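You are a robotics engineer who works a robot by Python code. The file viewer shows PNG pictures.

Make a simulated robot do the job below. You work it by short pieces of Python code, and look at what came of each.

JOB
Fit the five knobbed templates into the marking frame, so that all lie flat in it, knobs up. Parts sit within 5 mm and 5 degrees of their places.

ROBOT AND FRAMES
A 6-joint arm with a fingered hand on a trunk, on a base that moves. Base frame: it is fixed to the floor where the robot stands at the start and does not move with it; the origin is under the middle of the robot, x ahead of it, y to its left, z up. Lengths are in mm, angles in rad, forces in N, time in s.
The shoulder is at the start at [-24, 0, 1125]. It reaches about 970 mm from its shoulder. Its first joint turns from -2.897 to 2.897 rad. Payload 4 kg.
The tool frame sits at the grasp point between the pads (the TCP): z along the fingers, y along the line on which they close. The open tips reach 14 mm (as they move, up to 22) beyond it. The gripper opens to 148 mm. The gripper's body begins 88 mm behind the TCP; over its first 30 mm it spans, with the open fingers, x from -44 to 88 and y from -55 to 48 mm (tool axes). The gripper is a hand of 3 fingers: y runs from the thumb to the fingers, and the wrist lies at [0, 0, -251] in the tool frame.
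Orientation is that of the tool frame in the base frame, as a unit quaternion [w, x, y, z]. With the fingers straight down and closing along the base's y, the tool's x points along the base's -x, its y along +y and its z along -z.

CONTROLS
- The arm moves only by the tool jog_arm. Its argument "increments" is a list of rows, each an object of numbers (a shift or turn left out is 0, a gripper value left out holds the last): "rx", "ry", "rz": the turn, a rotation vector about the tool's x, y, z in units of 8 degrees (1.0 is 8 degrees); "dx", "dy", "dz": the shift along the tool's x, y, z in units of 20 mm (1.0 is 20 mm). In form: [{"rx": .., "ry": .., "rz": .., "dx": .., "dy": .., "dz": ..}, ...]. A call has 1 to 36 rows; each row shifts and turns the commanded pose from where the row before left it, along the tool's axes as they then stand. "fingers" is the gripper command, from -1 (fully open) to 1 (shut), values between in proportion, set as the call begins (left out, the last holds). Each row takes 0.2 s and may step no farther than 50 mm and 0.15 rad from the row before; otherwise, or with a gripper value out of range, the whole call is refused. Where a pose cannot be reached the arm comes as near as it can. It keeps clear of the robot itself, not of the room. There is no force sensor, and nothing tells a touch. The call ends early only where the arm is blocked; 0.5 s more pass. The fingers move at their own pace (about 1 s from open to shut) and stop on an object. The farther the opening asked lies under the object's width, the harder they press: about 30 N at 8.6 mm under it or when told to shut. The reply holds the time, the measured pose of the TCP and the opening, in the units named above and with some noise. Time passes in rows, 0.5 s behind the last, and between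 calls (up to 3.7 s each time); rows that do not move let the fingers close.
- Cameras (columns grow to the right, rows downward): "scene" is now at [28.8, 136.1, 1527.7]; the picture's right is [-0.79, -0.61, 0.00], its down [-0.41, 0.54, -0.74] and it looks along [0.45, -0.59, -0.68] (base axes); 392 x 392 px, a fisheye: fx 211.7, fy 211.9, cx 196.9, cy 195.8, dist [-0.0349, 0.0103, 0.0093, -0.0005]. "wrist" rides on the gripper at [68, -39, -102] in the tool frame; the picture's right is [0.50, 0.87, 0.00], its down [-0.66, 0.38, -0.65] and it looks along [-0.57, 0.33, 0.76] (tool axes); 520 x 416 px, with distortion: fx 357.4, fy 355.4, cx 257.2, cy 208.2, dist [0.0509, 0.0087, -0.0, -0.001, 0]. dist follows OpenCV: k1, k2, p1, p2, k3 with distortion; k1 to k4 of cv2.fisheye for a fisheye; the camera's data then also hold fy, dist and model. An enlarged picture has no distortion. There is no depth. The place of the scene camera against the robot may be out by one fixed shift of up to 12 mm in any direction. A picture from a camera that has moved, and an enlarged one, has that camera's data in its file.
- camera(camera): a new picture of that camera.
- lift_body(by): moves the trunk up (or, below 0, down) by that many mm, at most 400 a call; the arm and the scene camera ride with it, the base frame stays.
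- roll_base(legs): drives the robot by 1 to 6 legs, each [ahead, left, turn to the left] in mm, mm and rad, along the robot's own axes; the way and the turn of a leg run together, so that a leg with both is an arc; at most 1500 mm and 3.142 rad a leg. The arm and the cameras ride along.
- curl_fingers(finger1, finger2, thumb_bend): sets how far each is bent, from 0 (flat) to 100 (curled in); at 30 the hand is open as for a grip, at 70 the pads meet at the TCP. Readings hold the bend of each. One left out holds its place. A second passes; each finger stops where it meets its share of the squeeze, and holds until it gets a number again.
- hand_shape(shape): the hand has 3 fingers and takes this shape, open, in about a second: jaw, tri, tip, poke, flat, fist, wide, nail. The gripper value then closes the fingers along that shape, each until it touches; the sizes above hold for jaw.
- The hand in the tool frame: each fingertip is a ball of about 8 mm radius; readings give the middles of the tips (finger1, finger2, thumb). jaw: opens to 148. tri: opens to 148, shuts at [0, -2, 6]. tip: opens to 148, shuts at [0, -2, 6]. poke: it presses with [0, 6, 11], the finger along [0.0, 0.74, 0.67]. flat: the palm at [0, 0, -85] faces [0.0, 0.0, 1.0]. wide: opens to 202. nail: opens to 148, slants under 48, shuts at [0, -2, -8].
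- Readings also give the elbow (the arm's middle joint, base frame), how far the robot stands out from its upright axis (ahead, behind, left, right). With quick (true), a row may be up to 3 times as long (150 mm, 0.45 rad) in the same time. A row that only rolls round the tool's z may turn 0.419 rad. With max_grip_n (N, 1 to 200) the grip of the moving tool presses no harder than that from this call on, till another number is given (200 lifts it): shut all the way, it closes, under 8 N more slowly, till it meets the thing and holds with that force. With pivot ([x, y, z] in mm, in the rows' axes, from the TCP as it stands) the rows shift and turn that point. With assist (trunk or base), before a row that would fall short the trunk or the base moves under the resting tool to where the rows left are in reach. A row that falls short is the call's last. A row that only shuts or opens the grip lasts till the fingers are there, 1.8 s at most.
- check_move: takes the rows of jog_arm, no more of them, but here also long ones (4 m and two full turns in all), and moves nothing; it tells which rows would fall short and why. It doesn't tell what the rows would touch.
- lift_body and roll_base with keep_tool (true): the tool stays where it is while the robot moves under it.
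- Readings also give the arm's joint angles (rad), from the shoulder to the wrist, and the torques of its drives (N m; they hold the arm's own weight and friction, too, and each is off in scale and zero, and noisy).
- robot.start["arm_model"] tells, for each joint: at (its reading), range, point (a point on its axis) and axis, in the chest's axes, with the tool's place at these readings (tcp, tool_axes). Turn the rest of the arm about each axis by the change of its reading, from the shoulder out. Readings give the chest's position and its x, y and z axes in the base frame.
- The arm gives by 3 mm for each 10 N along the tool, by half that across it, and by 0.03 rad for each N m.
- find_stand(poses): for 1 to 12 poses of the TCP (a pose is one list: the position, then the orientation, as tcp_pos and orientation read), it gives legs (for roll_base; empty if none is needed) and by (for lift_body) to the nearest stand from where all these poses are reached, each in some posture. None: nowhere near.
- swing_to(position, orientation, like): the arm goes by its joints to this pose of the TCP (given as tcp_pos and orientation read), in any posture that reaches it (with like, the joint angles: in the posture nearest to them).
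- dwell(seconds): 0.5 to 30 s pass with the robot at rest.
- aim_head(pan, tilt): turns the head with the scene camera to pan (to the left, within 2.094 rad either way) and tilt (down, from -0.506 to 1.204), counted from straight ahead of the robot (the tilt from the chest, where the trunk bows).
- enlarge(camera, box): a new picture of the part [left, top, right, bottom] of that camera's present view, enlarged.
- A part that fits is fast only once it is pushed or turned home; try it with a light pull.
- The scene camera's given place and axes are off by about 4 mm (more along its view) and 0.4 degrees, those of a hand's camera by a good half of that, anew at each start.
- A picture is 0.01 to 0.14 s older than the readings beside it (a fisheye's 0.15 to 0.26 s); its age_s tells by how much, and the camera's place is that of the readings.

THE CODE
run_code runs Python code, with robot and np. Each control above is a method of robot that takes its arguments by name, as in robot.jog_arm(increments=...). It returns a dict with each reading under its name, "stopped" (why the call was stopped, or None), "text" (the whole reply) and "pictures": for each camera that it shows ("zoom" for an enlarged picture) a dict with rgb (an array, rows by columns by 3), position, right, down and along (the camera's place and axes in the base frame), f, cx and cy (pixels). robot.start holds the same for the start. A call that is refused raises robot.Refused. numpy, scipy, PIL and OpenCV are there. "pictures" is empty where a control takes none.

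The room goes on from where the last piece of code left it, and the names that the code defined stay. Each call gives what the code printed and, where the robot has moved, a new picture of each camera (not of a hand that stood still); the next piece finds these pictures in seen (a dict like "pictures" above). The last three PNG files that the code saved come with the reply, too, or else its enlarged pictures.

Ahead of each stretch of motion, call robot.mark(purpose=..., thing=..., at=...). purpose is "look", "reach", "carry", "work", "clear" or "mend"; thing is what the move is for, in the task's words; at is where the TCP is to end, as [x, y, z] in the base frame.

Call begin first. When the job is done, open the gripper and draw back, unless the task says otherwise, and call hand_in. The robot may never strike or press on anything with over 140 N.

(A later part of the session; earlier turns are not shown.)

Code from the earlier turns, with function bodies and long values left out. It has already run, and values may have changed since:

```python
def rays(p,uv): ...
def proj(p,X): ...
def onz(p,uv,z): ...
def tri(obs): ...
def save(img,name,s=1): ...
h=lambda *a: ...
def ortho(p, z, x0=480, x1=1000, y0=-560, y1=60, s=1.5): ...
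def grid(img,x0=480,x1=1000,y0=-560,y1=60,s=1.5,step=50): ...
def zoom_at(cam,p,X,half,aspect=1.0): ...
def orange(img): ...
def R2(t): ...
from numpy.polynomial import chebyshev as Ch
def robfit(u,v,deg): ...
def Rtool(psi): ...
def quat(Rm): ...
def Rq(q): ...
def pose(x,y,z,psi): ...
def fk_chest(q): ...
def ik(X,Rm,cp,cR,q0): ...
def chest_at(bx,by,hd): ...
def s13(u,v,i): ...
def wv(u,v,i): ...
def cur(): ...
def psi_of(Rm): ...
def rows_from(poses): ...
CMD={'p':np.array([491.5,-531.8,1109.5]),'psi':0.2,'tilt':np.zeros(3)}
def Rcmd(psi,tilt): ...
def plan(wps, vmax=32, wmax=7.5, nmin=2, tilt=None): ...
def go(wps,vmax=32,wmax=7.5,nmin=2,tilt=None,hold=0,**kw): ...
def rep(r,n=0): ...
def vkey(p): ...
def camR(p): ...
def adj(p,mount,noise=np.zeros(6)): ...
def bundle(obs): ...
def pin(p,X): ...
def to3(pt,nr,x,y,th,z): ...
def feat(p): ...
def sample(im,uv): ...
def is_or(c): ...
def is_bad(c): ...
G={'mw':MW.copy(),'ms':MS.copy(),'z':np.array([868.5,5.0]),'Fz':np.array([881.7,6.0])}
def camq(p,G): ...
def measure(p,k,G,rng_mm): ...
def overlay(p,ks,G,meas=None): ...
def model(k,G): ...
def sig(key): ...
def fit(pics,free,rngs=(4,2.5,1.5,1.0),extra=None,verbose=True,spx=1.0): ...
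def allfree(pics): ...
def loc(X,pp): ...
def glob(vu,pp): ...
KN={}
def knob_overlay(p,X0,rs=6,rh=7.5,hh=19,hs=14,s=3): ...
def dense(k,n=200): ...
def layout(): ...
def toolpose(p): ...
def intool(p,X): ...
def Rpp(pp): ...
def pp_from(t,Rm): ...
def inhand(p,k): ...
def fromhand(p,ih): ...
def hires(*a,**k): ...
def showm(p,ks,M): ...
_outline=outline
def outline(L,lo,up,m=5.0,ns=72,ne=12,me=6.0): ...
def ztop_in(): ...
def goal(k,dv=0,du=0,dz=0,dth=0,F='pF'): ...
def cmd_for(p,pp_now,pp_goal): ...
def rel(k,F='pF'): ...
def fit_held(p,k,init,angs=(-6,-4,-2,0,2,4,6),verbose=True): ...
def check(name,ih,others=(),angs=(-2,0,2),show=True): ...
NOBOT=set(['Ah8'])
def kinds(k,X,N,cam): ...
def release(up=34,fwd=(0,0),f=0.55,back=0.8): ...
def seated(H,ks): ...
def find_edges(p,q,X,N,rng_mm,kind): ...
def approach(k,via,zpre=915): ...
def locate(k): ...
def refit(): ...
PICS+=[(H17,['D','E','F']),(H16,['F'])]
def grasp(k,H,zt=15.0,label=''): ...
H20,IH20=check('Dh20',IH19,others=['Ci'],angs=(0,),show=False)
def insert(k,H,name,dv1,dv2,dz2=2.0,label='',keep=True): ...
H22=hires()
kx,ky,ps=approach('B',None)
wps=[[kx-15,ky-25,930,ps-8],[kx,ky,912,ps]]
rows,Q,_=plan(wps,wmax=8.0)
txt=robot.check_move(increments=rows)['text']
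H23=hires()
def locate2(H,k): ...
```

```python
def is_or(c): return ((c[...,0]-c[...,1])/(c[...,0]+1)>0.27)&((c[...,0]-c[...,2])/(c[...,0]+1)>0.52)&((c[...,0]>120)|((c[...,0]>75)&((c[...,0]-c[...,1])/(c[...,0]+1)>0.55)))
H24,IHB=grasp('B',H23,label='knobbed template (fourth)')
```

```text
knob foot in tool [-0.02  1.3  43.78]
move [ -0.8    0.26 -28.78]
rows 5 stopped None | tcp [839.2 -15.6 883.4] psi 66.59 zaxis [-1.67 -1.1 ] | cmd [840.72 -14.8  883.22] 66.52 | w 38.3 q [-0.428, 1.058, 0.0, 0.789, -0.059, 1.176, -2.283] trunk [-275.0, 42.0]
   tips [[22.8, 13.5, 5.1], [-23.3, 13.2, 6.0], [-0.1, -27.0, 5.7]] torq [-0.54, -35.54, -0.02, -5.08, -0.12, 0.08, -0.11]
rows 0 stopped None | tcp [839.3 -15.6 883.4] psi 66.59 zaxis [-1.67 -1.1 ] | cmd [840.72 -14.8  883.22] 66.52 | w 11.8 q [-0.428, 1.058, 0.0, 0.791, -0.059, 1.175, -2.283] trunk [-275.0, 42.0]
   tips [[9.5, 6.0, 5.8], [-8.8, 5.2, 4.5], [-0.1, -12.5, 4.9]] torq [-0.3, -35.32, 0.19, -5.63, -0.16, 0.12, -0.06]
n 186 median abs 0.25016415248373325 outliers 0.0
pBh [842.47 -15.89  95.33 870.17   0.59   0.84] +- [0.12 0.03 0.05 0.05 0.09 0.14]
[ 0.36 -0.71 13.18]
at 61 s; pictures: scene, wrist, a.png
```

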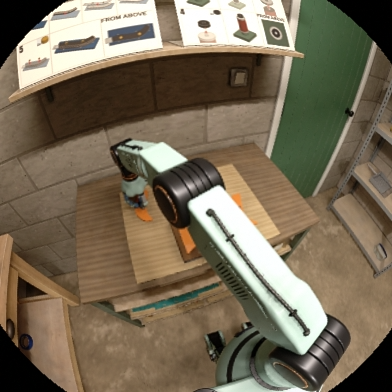

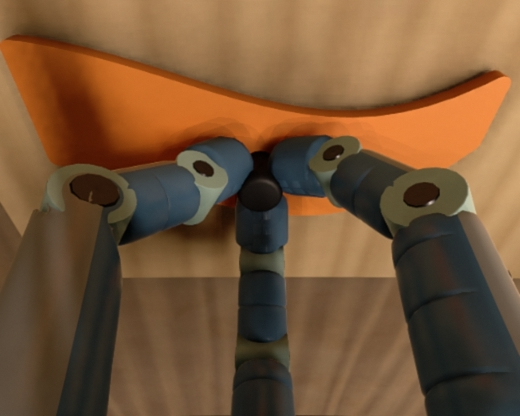

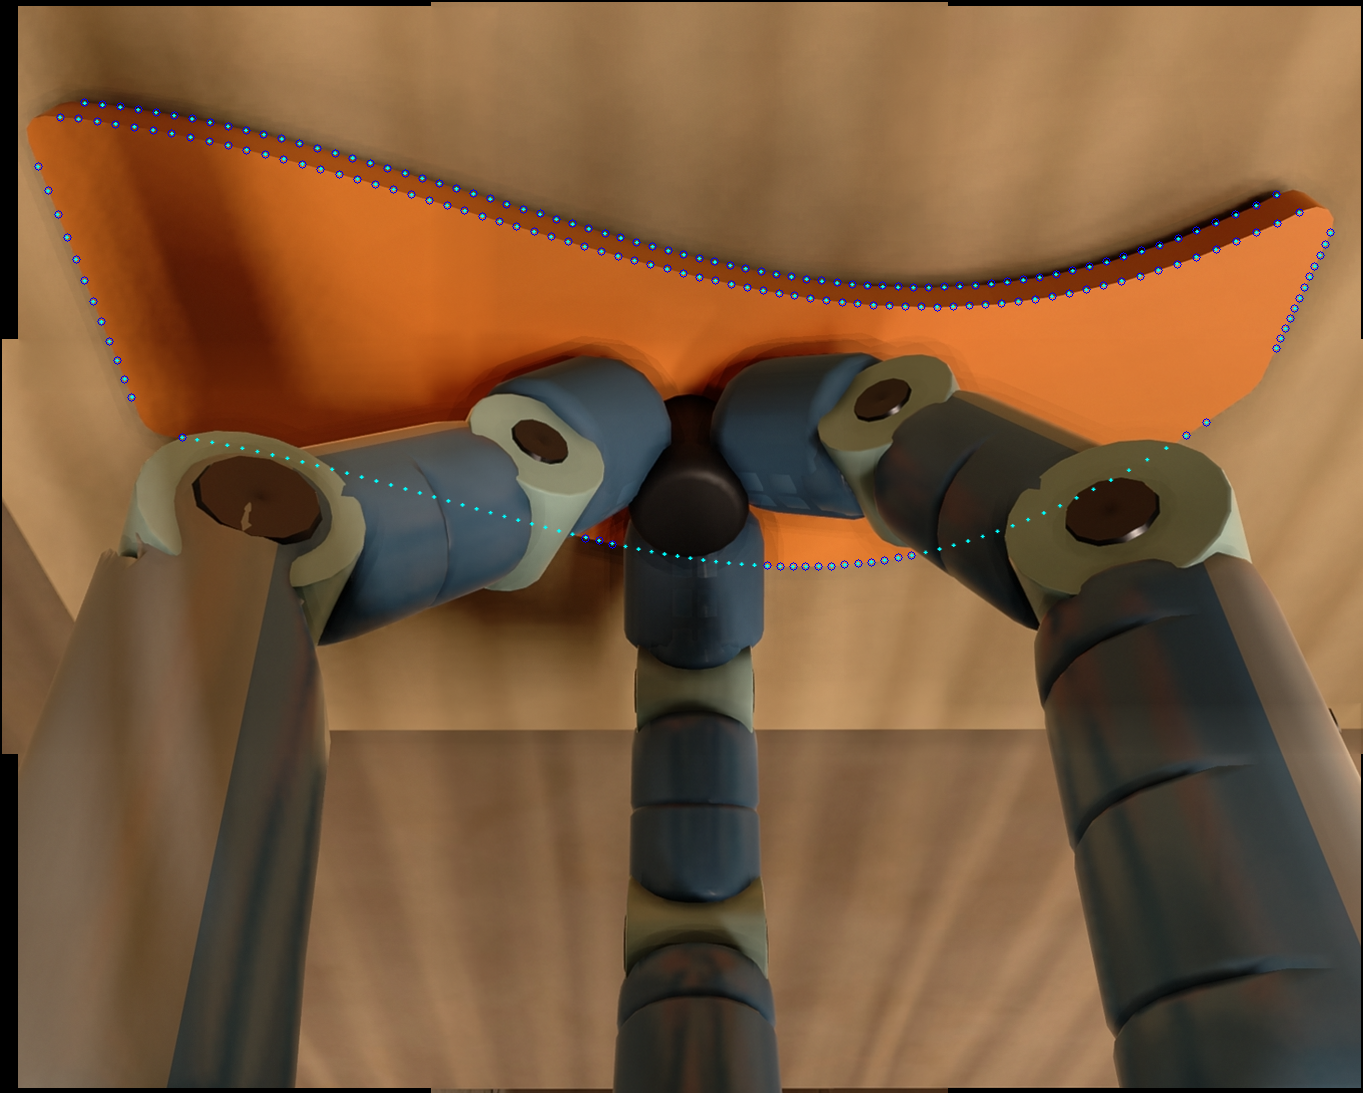

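```python
PICS+=[(H23,['B']),(H24,['Bh'])]
fit([(H23,['B']),(H24,['Bh'])]+[a for a in PICS if a[1]==['B']],['sB','pB','pBh',vkey(H23)],rngs=(1,.7),verbose=False);print(G['sB']);VN=layout();IHB=inhand(H24,'Bh')
w,tl=cmd_for(H24,G['pBh'],goal('B',dv=1.0,du=0.2,dz=10.0));print(w,np.degrees(tl))
c=CMD['p'].copy();ps=CMD['psi']
wps=[[c[0]-1,c[1]-1,c[2]+22,ps-1],[c[0]-12,c[1]-35,929,ps-16],[w[0]+14,w[1]+22,927,w[3]+6],[w[0]+2,w[1]+1,913,w[3]],w]
rows,Q,_=plan(wps,vmax=22,wmax=7.5,tilt=tl);txt=robot.check_move(increments=rows)['text'];print(len(rows),txt)
assert txt.startswith('every row')
robot.mark(purpose='carry',thing='knobbed template (fourth)',at=[float(a) for a in w[:3]])
r=go(wps,vmax=22,wmax=7.5,tilt=tl)
H25,IH25=check('Bh25',IHB,others=['Di'],angs=(-4,-2,0,2,4))
```

```text
[159.25 -31.69   6.21  -7.57  -3.69   0.01  10.79  -0.58 -13.38  -4.68  -0.02]
A mismatch -0.05 0.04
C mismatch 0.07 0.12
D mismatch 0.15 0.15
B mismatch 0.1 0.07
E mismatch -0.32 0.22
slack 4.749666534630662 0.10475043534982474
[ 752.6  -215.08  902.79  -22.18] [-0.76  0.49  0.  ]
16 every row is in reach
fingertips at the last pose, as now bent (base frame): [[745.0, -206.0, 898.0], [762.0, -214.0, 898.0], [747.0, -227.0, 898.0]]
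rows 16 stopped None | tcp [ 752.  -214.7  903.1] psi -21.90 zaxis [-10.89 -14.18] | cmd [ 752.6  -215.08  902.79] -22.18 | w 11.9 q [-0.164, 0.621, 0.0, 1.613, -0.051, 0.792, -0.988] trunk [-275.0, 42.0]
   tips [[10.0, 4.7, 4.5], [-8.8, 5.2, 4.5], [-0.1, -12.5, 4.9]] torq [0.02, -28.72, 0.09, -4.35, -0.19, 0.2, -0.06]
   F n 117 med 0.18;   Di n 67 med 0.12;   Bh25 n 182 med 0.41; view [ 0.16  0.03 -0.35 -0.03  2.52  0.23]
Bh25 dv -0.45 du -0.17 dth 1.10 dz 9.99 | roll(v) 0.17 pitch(u) 0.49 | underside over rim 3.0..3.8
   in hand [ 0.57 -1.03 13.04] turned [-0.16  0.47 -0.88]
at 64 s; pictures: scene, wrist, a.png
```

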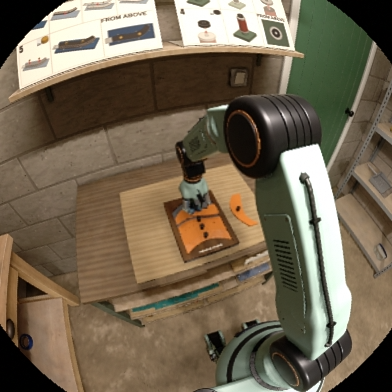

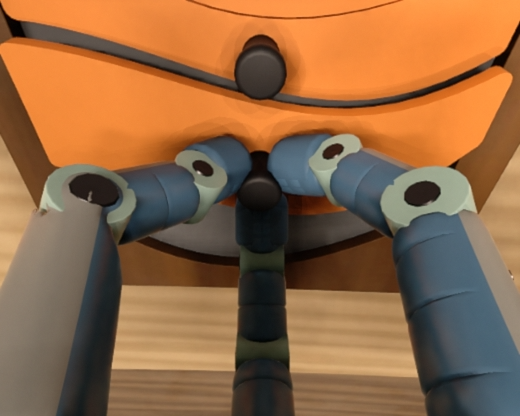

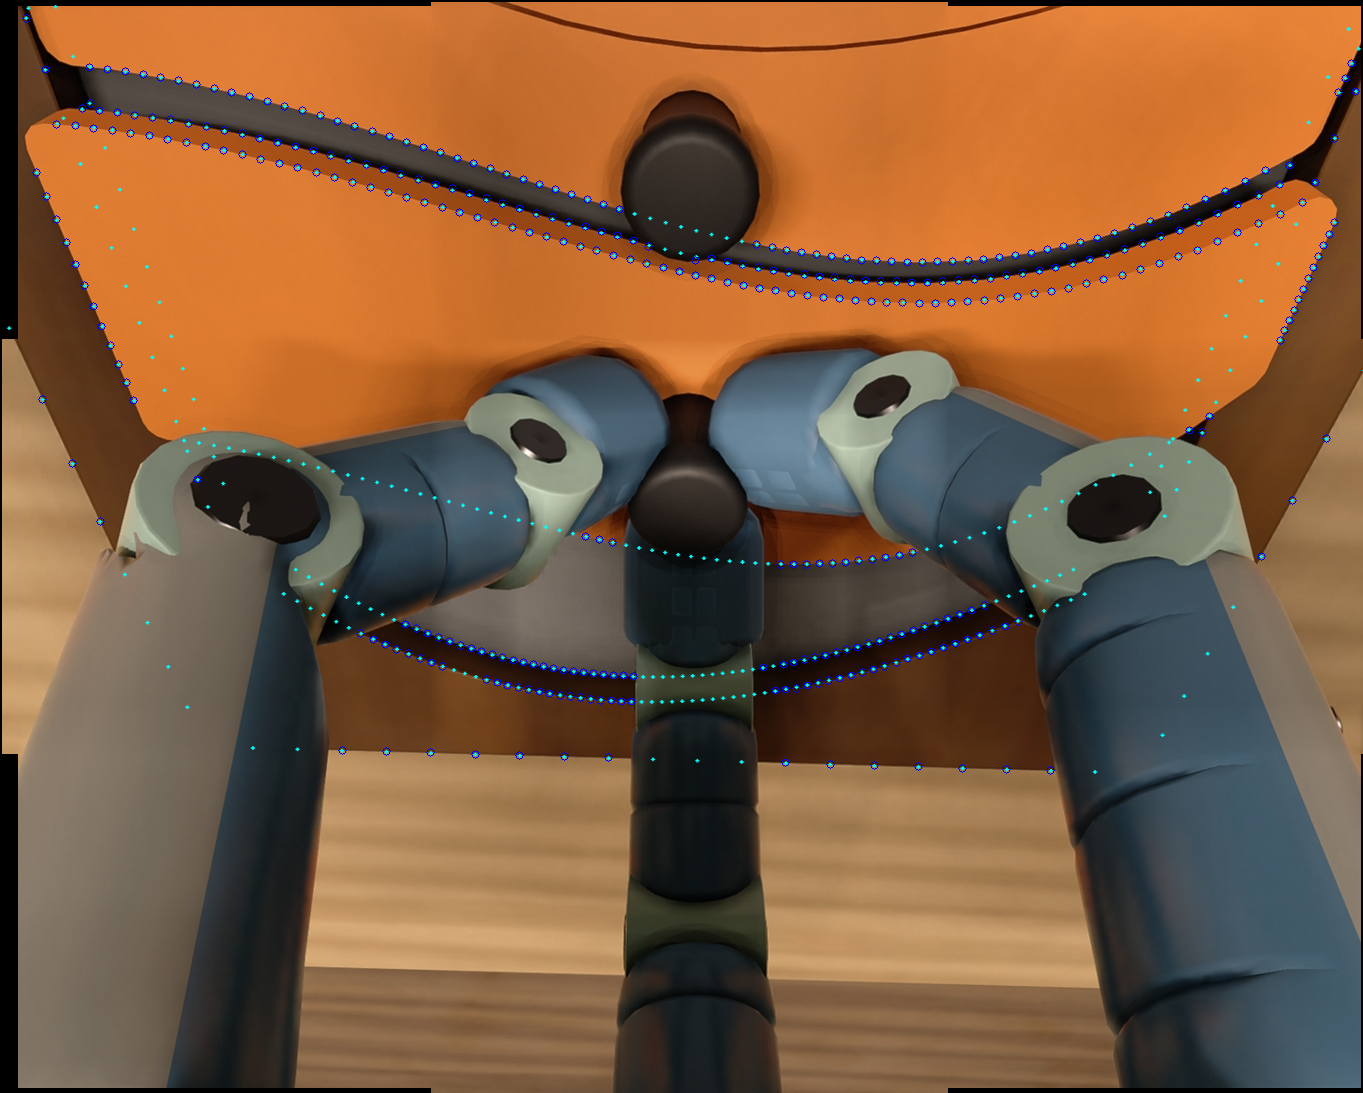

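```python
g=goal('B',dv=0.3,dz=7.8);g[4:]=G['pBh25'][4:]
w,tl=cmd_for(H25,G['pBh25'],g);print(w,np.degrees(tl))
robot.mark(purpose='carry',thing='knobbed template (fourth)',at=[float(a) for a in w[:3]])
r=go([w],tilt=tl,nmin=2)
H26,IH26=check('Bh26',IH25,others=['Di'],angs=(0,))
```

```text
[ 753.35 -214.85  900.6   -23.28] [-0.76  0.51  0.  ]
rows 2 stopped None | tcp [ 753.6 -215.3  900.3] psi -22.84 zaxis [ -9.45 -16.46] | cmd [ 753.35 -214.85  900.6 ] -23.28 | w 11.9 q [-0.164, 0.627, 0.0, 1.609, -0.051, 0.789, -0.972] trunk [-275.0, 42.0]
   tips [[10.0, 4.7, 4.5], [-8.8, 5.2, 4.5], [-0.1, -12.5, 4.9]] torq [0.67, -28.19, -0.02, -4.82, -0.05, 0.2, -0.09]
   F n 111 med 0.17;   Di n 66 med 0.13;   Bh26 n 89 med 0.47; view [ 0.68  0.7  -0.59 -0.78  0.85 -0.26]
Bh26 dv -2.19 du -0.22 dth 0.86 dz 8.98 | roll(v) 0.39 pitch(u) -3.90 | underside over rim -1.0..4.1
   in hand [ 2.77 -2.13 11.84] turned [-2.27 -3.76 -0.55]
at 65 s; pictures: scene, wrist, a.png
```

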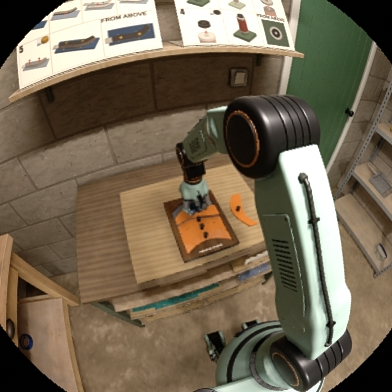

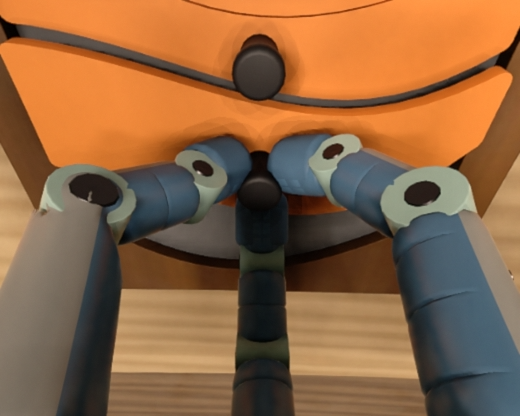

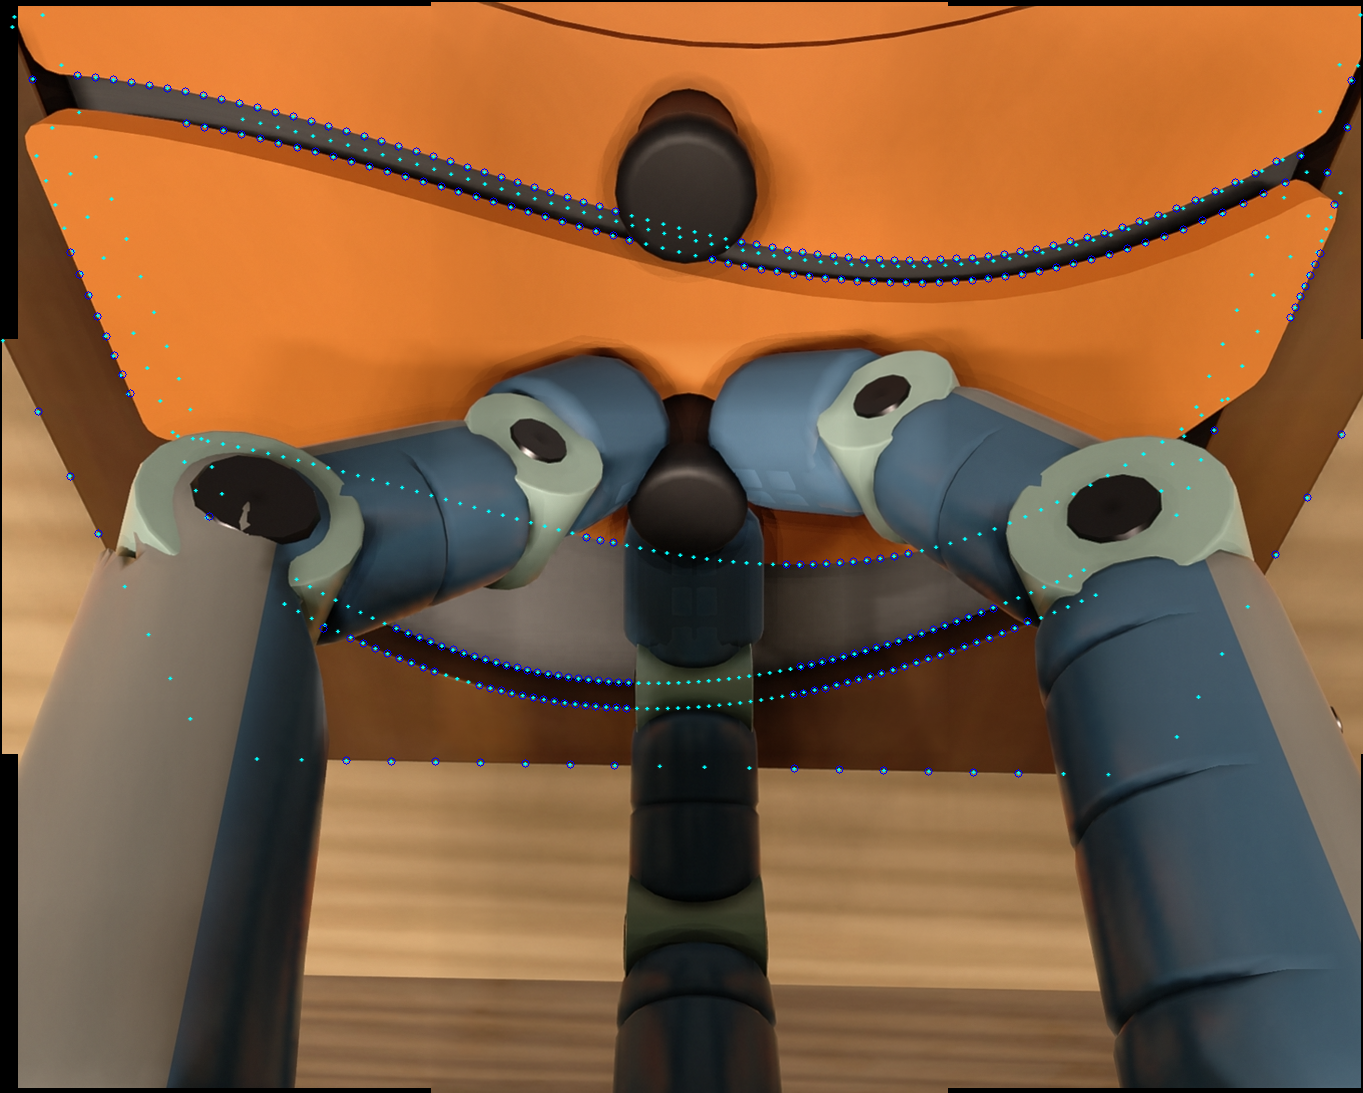

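```python
def fit_held(p,k,init,angs=(-6,-4,-2,0,2,4,6),verbose=True):
    best=None
    for a in angs:
      for sched in (((3,25),(2.5,12),(1.5,5),(1,2),(.6,1)),((1.2,5),(1,2),(.6,1))):
        i0=init.copy();i0[2]+=np.radians(a);G['p'+k]=i0.copy()
        ex=lambda g:(g['p'+k]-i0)/np.array([1,1,.05,1,.03,.03])
        try:
            for rg,spx in sched:
                M=fit([(p,[k])],['p'+k],rngs=(rg,),verbose=False,extra=ex,spx=spx)
        except Exception as e: continue
        _,_,i,f,n2,sc=M[0];r0=((pin(camq(p,G),model(k,G)[0][i])-f)*n2).sum(1);sco=np.sum(np.exp(-r0**2/2))
        if best is None or sco>best[0]:best=(sco,G['p'+k].copy())
    G['p'+k]=best[1];return fit([(p,[k])],['p'+k],rngs=(.6,.6),verbose=verbose)
M=fit_held(H26,'Bh26',fromhand(H26,IH25),angs=(0,));rel('Bh26');IH26=inhand(H26,'Bh26');print(IH26[0])
save(showm(H26,['Bh26'],M)[:650],'a.png')
```

```text
n 179 median abs 0.3741455767906459 outliers 0.0
pBh26 [ 752.41 -216.84    6.66  887.56    0.15    0.51] +- [0.03 0.15 0.05 0.05 0.18 0.1 ]
Bh26 dv 0.25 du -0.32 dth 0.24 dz 7.75 | roll(v) 0.20 pitch(u) 0.49 | underside over rim 0.7..1.6
[ 0.58 -1.01 13.04]
at 65 s; pictures: a.png
```

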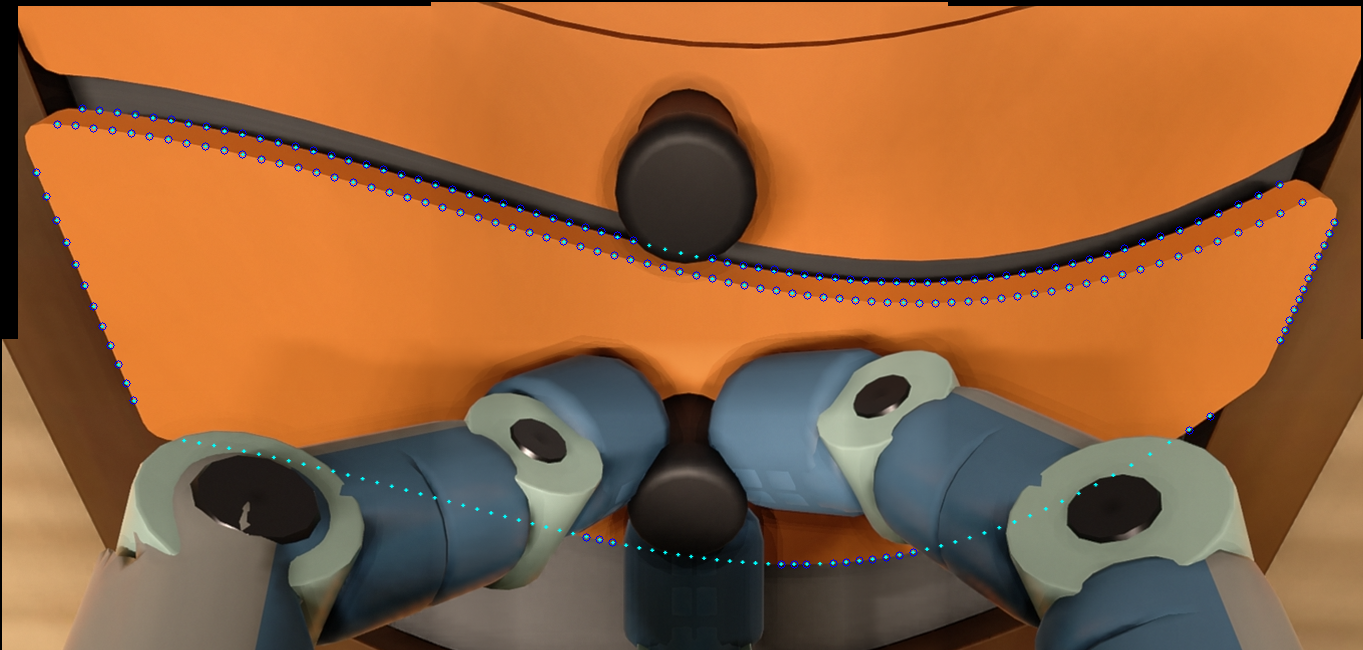

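```python
insert('B',H26,'Bh26',0.2,-2.2,label='knobbed template (fourth)')
NOBOT.add('Bh27')
H27,IH27=check('Bh27',IH26,others=[],angs=(0,))
```

```text
[ 753.27 -214.54  896.65  -23.52] [ 750.88 -214.81  894.85  -23.52]
rows 4 stopped None | tcp [ 751.2 -214.5  893.5] psi -23.43 zaxis [-11.49 -16.  ] | cmd [ 750.88 -214.81  894.85] -23.52 | w 12.2 q [-0.162, 0.634, 0.0, 1.618, -0.051, 0.773, -0.962] trunk [-275.0, 42.0]
   tips [[10.0, 4.7, 4.5], [-8.8, 5.2, 4.5], [-0.1, -12.5, 4.9]] torq [0.62, -28.87, 0.09, -4.21, -0.08, 0.13, -0.08]
   F n 123 med 0.21;   Bh27 n 105 med 0.08; view [-0.18  1.06 -1.2   0.54  2.02  1.87]
Bh27 dv -1.77 du -0.41 dth -0.54 dz 1.50 | roll(v) -0.24 pitch(u) 0.60 | underside over rim -5.6..-4.5
   in hand [ 0.6  -0.85 12.94] turned [ 0.45 -0.16  0.19]
at 66 s; pictures: scene, wrist, a.png
```

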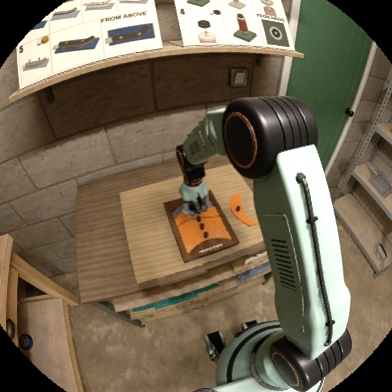

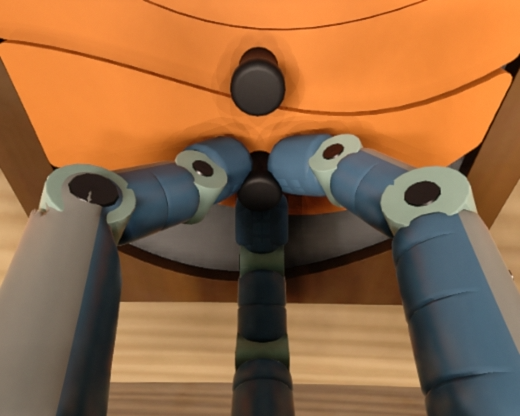

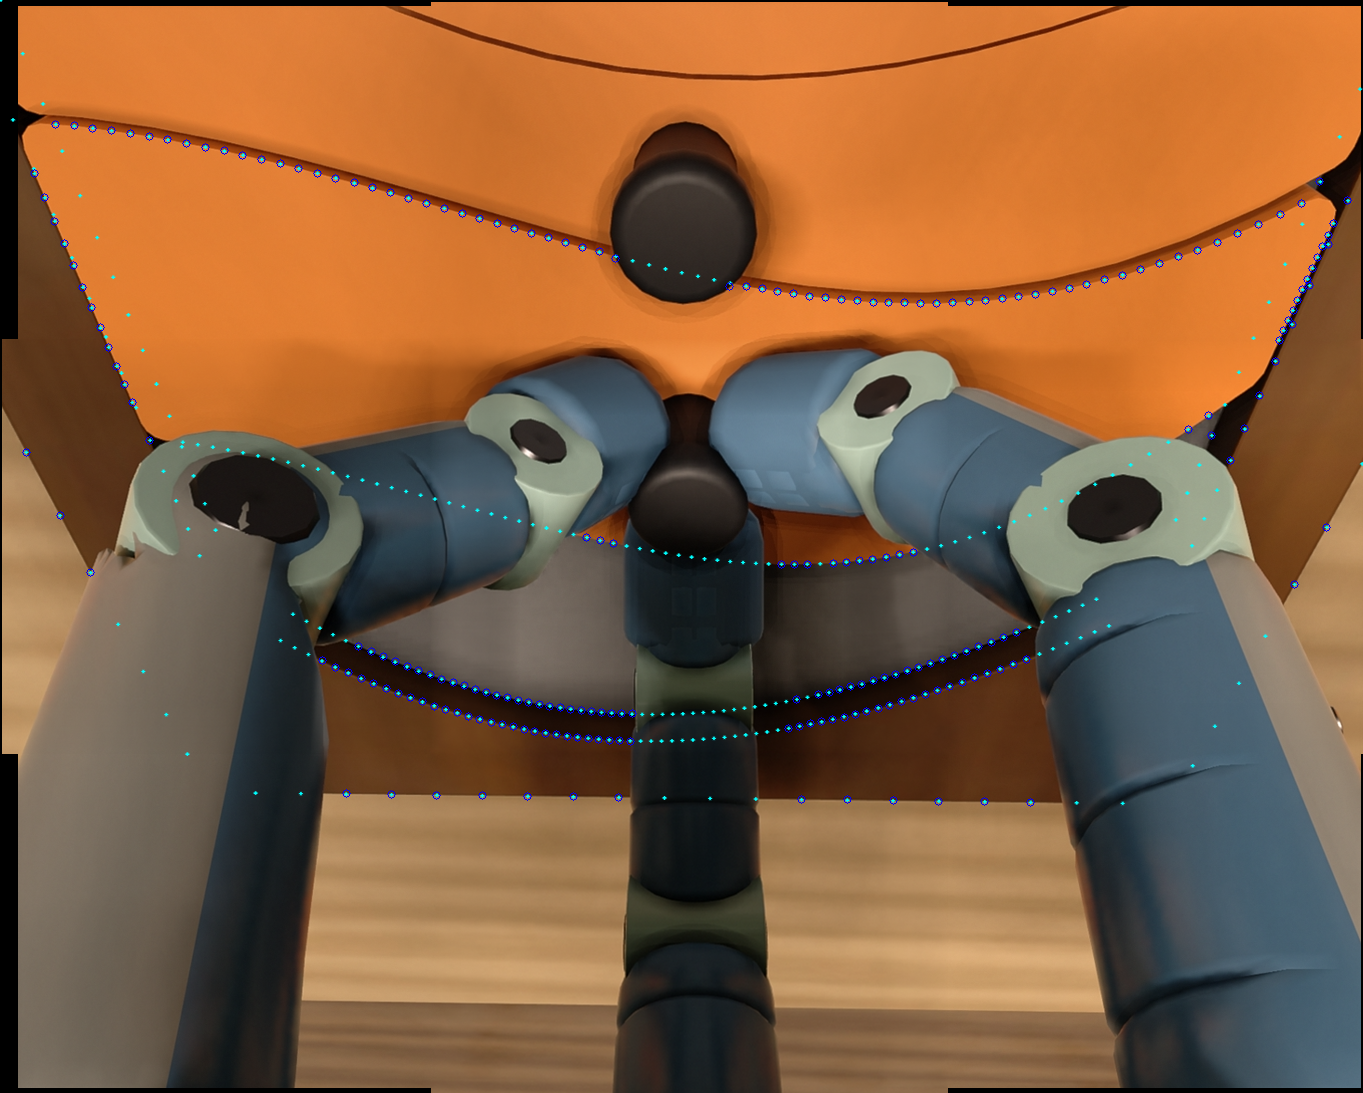

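```python
g=goal('B',dv=-2.7,du=-0.2,dz=1.8);g[4:]=G['pBh27'][4:]
w,tl=cmd_for(H27,G['pBh27'],g);print(w)
robot.mark(purpose='work',thing='knobbed template (fourth), slid snug against the third',at=[float(a) for a in w[:3]])
r=go([w],tilt=tl,nmin=1,vmax=3)
robot.mark(purpose='clear',thing='knobbed template (fourth)',at=[float(CMD['p'][0]+3),float(CMD['p'][1]),float(CMD['p'][2]+35)])
release(fwd=(2,0),back=0.2)
G['pBi']=goal('B',dv=-2.3)[:3]
H28=hires();seated(H28,['Di','Bi'])
kx,ky,ps=approach('E',None);print(kx,ky,ps)
```

```text
[ 749.92 -214.69  895.15  -22.98]
rows 2 stopped None | tcp [ 750.5 -215.2  896.3] psi -22.96 zaxis [ -9.86 -18.4 ] | cmd [ 749.92 -214.69  895.15] -22.98 | w 12.2 q [-0.166, 0.63, 0.0, 1.621, -0.051, 0.773, -0.967] trunk [-275.0, 42.0]
   tips [[10.0, 4.7, 4.5], [-8.8, 5.2, 4.5], [-0.1, -12.5, 4.9]] torq [0.19, -28.13, 0.11, -4.9, -0.1, 0.23, -0.07]
rows 6 stopped None | tcp [ 752.8 -215.6  929.9] psi -22.96 zaxis [ 1.96 -0.4 ] | cmd [ 752.12 -214.67  930.65] -22.98 | w 31.9 q [-0.159, 0.569, 0.0, 1.618, -0.03, 0.822, -0.991] trunk [-275.0, 42.0]
   tips [[20.5, 12.0, 6.1], [-21.8, 12.1, 6.6], [0.4, -24.2, 5.1]] torq [0.51, -27.84, 0.33, -4.41, -0.08, 0.27, -0.12]
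Di dv -2.09 du -0.72 dth -0.24
Bi dv -1.57 du 0.76 dth 1.04
   F n 141 med 0.14;   Di n 64 med 0.14;   Bi n 119 med 0.18; view [ 0.15 -0.84  0.04 -2.13 -1.33  0.5 ]
731.9364003091395 -380.79269251921716 63.269496275366464
at 68 s; pictures: scene, wrist, a.png
```

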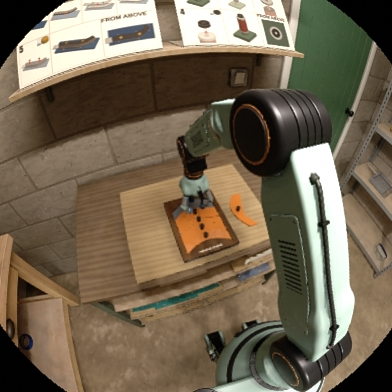

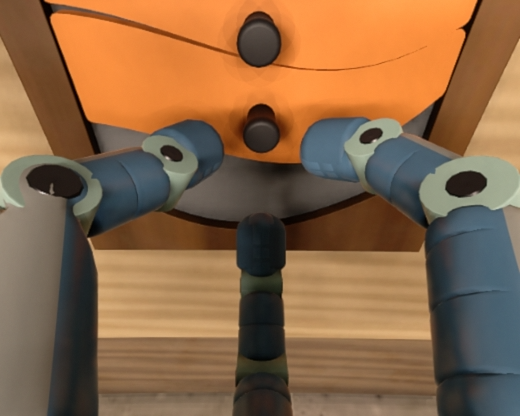

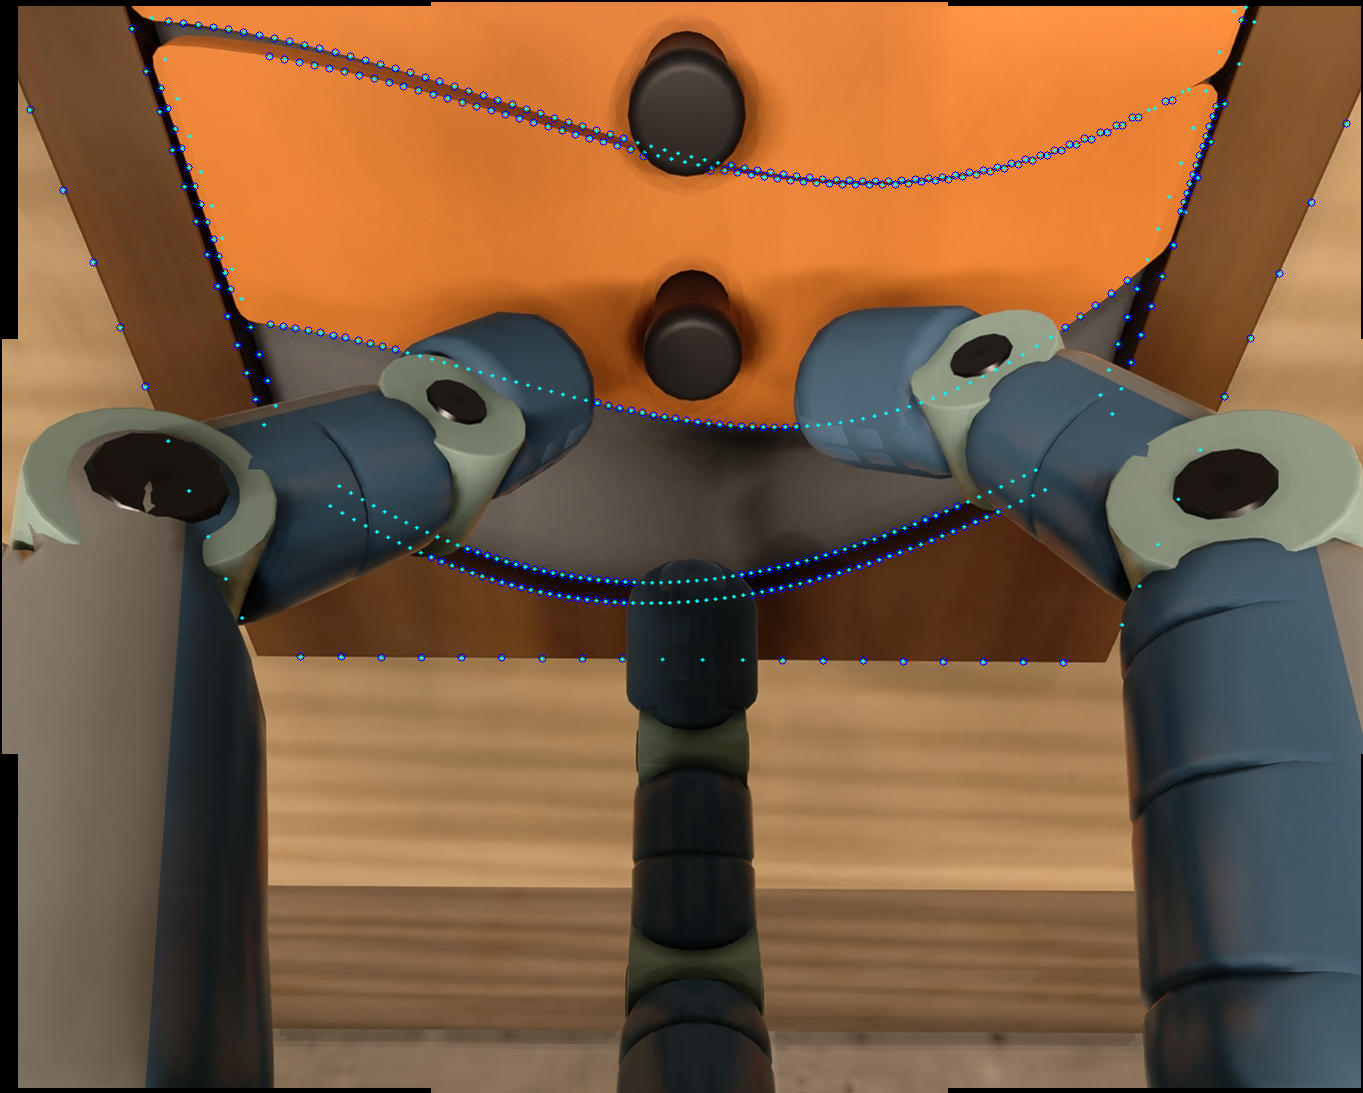

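```python
from scipy.optimize import minimize
def clear_E(dv,du,dth,pB=None,detail=False):
    pB=G['pBi'] if pB is None else pB
    s=G['sE'];pt_,_=_outline(s[0],s[1:6],s[6:11],m=2.5,ns=80,ne=10,me=3.0)
    g=goal('E',dv=dv,du=du,dth=np.radians(dth));Wd=glob(pt_,g[:3])
    f=loc(Wd,G['pF']);sF=G['sF'];b=loc(Wd[:80],pB);sB=G['sB']
    def gap(q,c,sg): return sg*(q[:,0]-Ch.chebval(q[:,1]/78,c))/np.hypot(1,Ch.chebval(q[:,1]/78,Ch.chebder(c))/78)
    c=[gap(b,sB[6:11],1).min(),gap(f[80:160],sF[6:11],-1).min(),(sF[0]/2-f[:,1]).min(),(sF[0]/2+f[:,1]).min()]
    return np.array(c) if detail else min(c)
def bestE():
    res=min((minimize(lambda x:-clear_E(*x),x0,method='Nelder-Mead',options=dict(initial_simplex=np.array(x0)+np.vstack([np.zeros(3),np.eye(3)*.4]))) for x0 in([-.5,0,0],[-.5,0,.5],[-1,.2,.3])),key=lambda r:r.fun)
    print('best',res.x,clear_E(*res.x,detail=True));return res.x
bE=bestE()
for dv in(-1.5,-1,-.5,0):print(dv,[round(clear_E(dv,0,t),2) for t in(-.3,0,.3,.6,.9)])
```

```text
best [-0.21  0.03  0.06] [0.73 0.73 0.73 0.73]
-1.5 [np.float64(-1.06), np.float64(-0.63), np.float64(-0.21), np.float64(0.22), np.float64(0.03)]
-1 [np.float64(-0.57), np.float64(-0.14), np.float64(0.29), np.float64(0.33), np.float64(0.12)]
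-0.5 [np.float64(-0.07), np.float64(0.36), np.float64(0.53), np.float64(0.33), np.float64(0.12)]
0 [np.float64(0.14), np.float64(0.51), np.float64(0.47), np.float64(0.15), np.float64(-0.17)]
at 68 s; pictures: none, as the robot has not moved
```

```python
wps=[[kx+2,ky+22,931,ps-10],[kx,ky,912,ps]]
rows,Q,_=plan(wps,wmax=8.0);txt=robot.check_move(increments=rows)['text'];print(len(rows),txt)
assert txt.startswith('every row')
robot.mark(purpose='reach',thing='knobbed template (fifth, right)',at=[float(kx),float(ky),912])
r=go(wps,wmax=8.0,fingers=0.5)
H29=hires();camq(H29,G);locate2(H29,'E')
```

```text
13 every row is in reach
fingertips at the last pose, as now bent (base frame): [[712.0, -394.0, 905.0], [731.0, -356.0, 906.0], [754.0, -392.0, 905.0]]
rows 13 stopped None | tcp [ 732.2 -382.5  911.8] psi 63.34 zaxis [2.35 3.8 ] | cmd [ 731.94 -380.79  912.  ] 63.27 | w 34.1 q [0.159, 0.557, 0.0, 1.71, 0.035, 0.74, -2.857] trunk [-275.0, 42.0]
   tips [[23.3, 13.7, 5.9], [-23.8, 13.5, 5.7], [-0.2, -25.2, 5.4]] torq [0.5, -27.11, -0.14, -4.24, -0.2, 0.06, -0.04]
n 193 med 0.15 view [ 0.52 -0.08  0.55 -0.31  0.22  0.19]
knob foot in tool [ 0.04  2.63 43.93]
at 71 s; pictures: scene, wrist, a.png
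```

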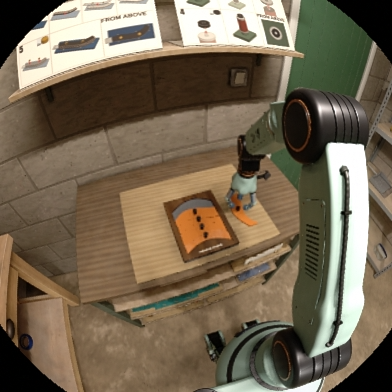

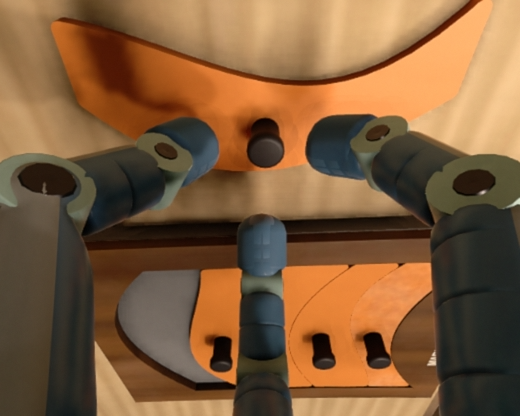

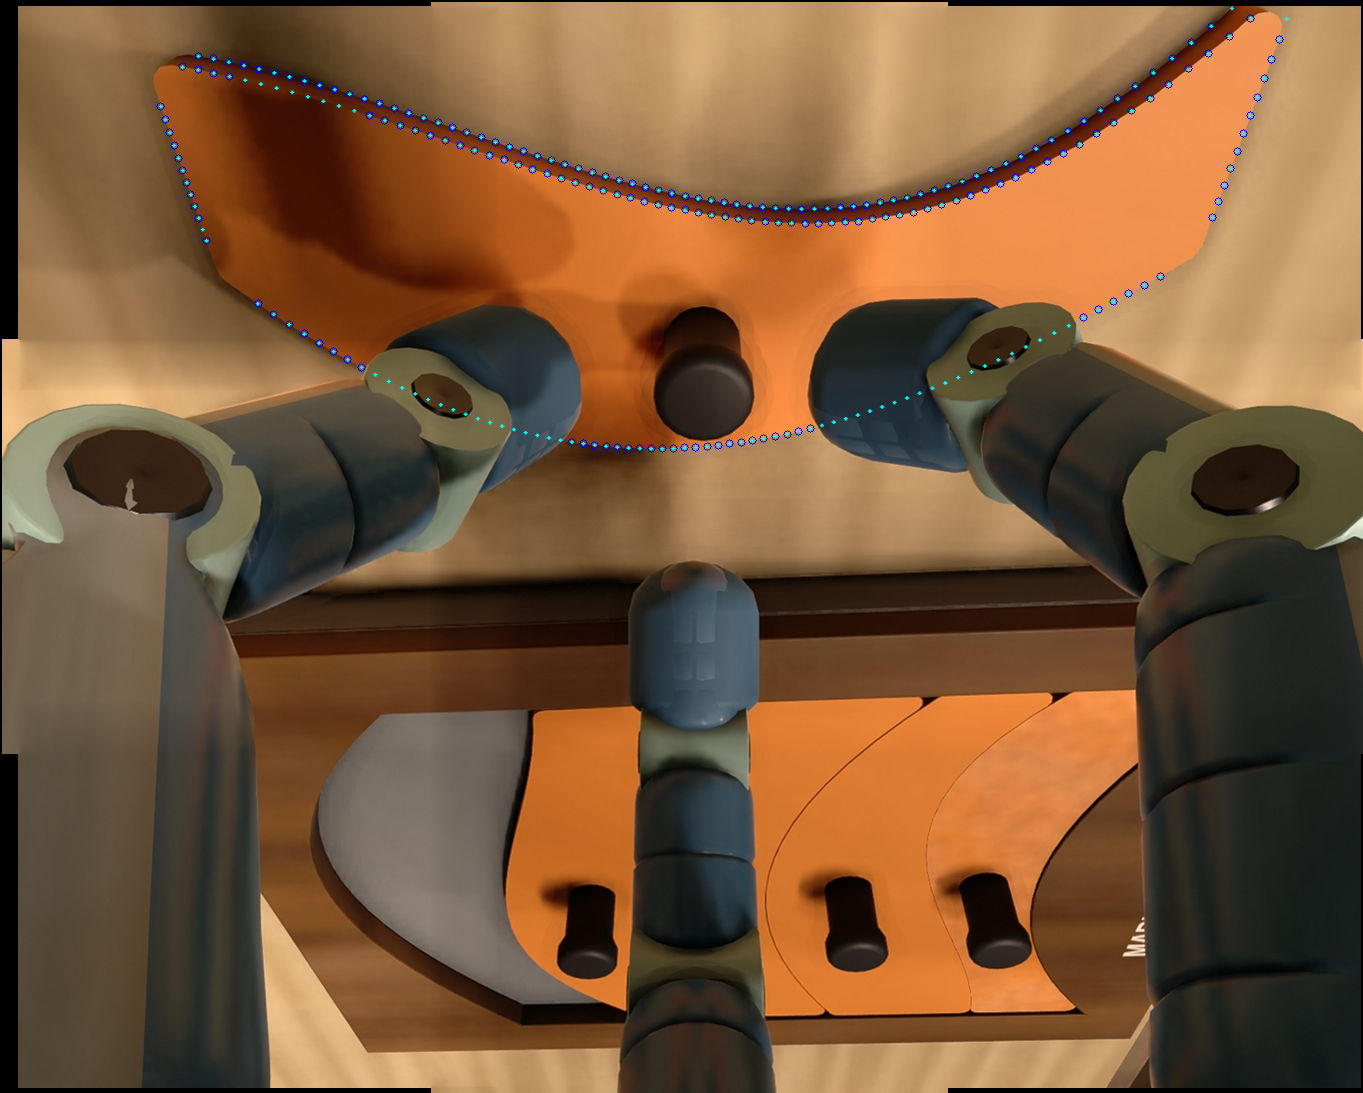

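```python
H30,IHE=grasp('E',H29,label='knobbed template (fifth)')
```

```text
knob foot in tool [ 0.06  2.68 43.94]
move [ -1.9    1.   -28.94]
rows 5 stopped None | tcp [ 731.9 -378.8  882.1] psi 63.34 zaxis [2.35 3.8 ] | cmd [ 730.04 -379.79  883.06] 63.27 | w 34.1 q [0.155, 0.604, 0.0, 1.724, 0.037, 0.679, -2.855] trunk [-275.0, 42.0]
   tips [[23.3, 13.7, 5.9], [-23.8, 13.5, 5.7], [-0.2, -25.2, 5.4]] torq [1.03, -26.91, -0.03, -3.89, -0.12, 0.02, -0.06]
rows 0 stopped None | tcp [ 731.9 -378.8  881.9] psi 63.34 zaxis [2.35 3.8 ] | cmd [ 730.04 -379.79  883.06] 63.27 | w 9.0 q [0.155, 0.606, 0.0, 1.724, 0.037, 0.677, -2.855] trunk [-275.0, 42.0]
   tips [[10.8, 6.4, 4.8], [-9.2, 4.7, 5.6], [-0.3, -10.5, 4.3]] torq [0.52, -27.19, -0.25, -4.23, -0.13, 0.07, -0.07]
n 180 median abs 0.1835738308537749 outliers 0.0
pEh [ 730.74 -382.56   95.63  870.9     1.59   -0.61] +- [0.1  0.03 0.03 0.05 0.08 0.11]
[ 1.83  0.82 12.51]
at 74 s; pictures: scene, wrist, a.png
```

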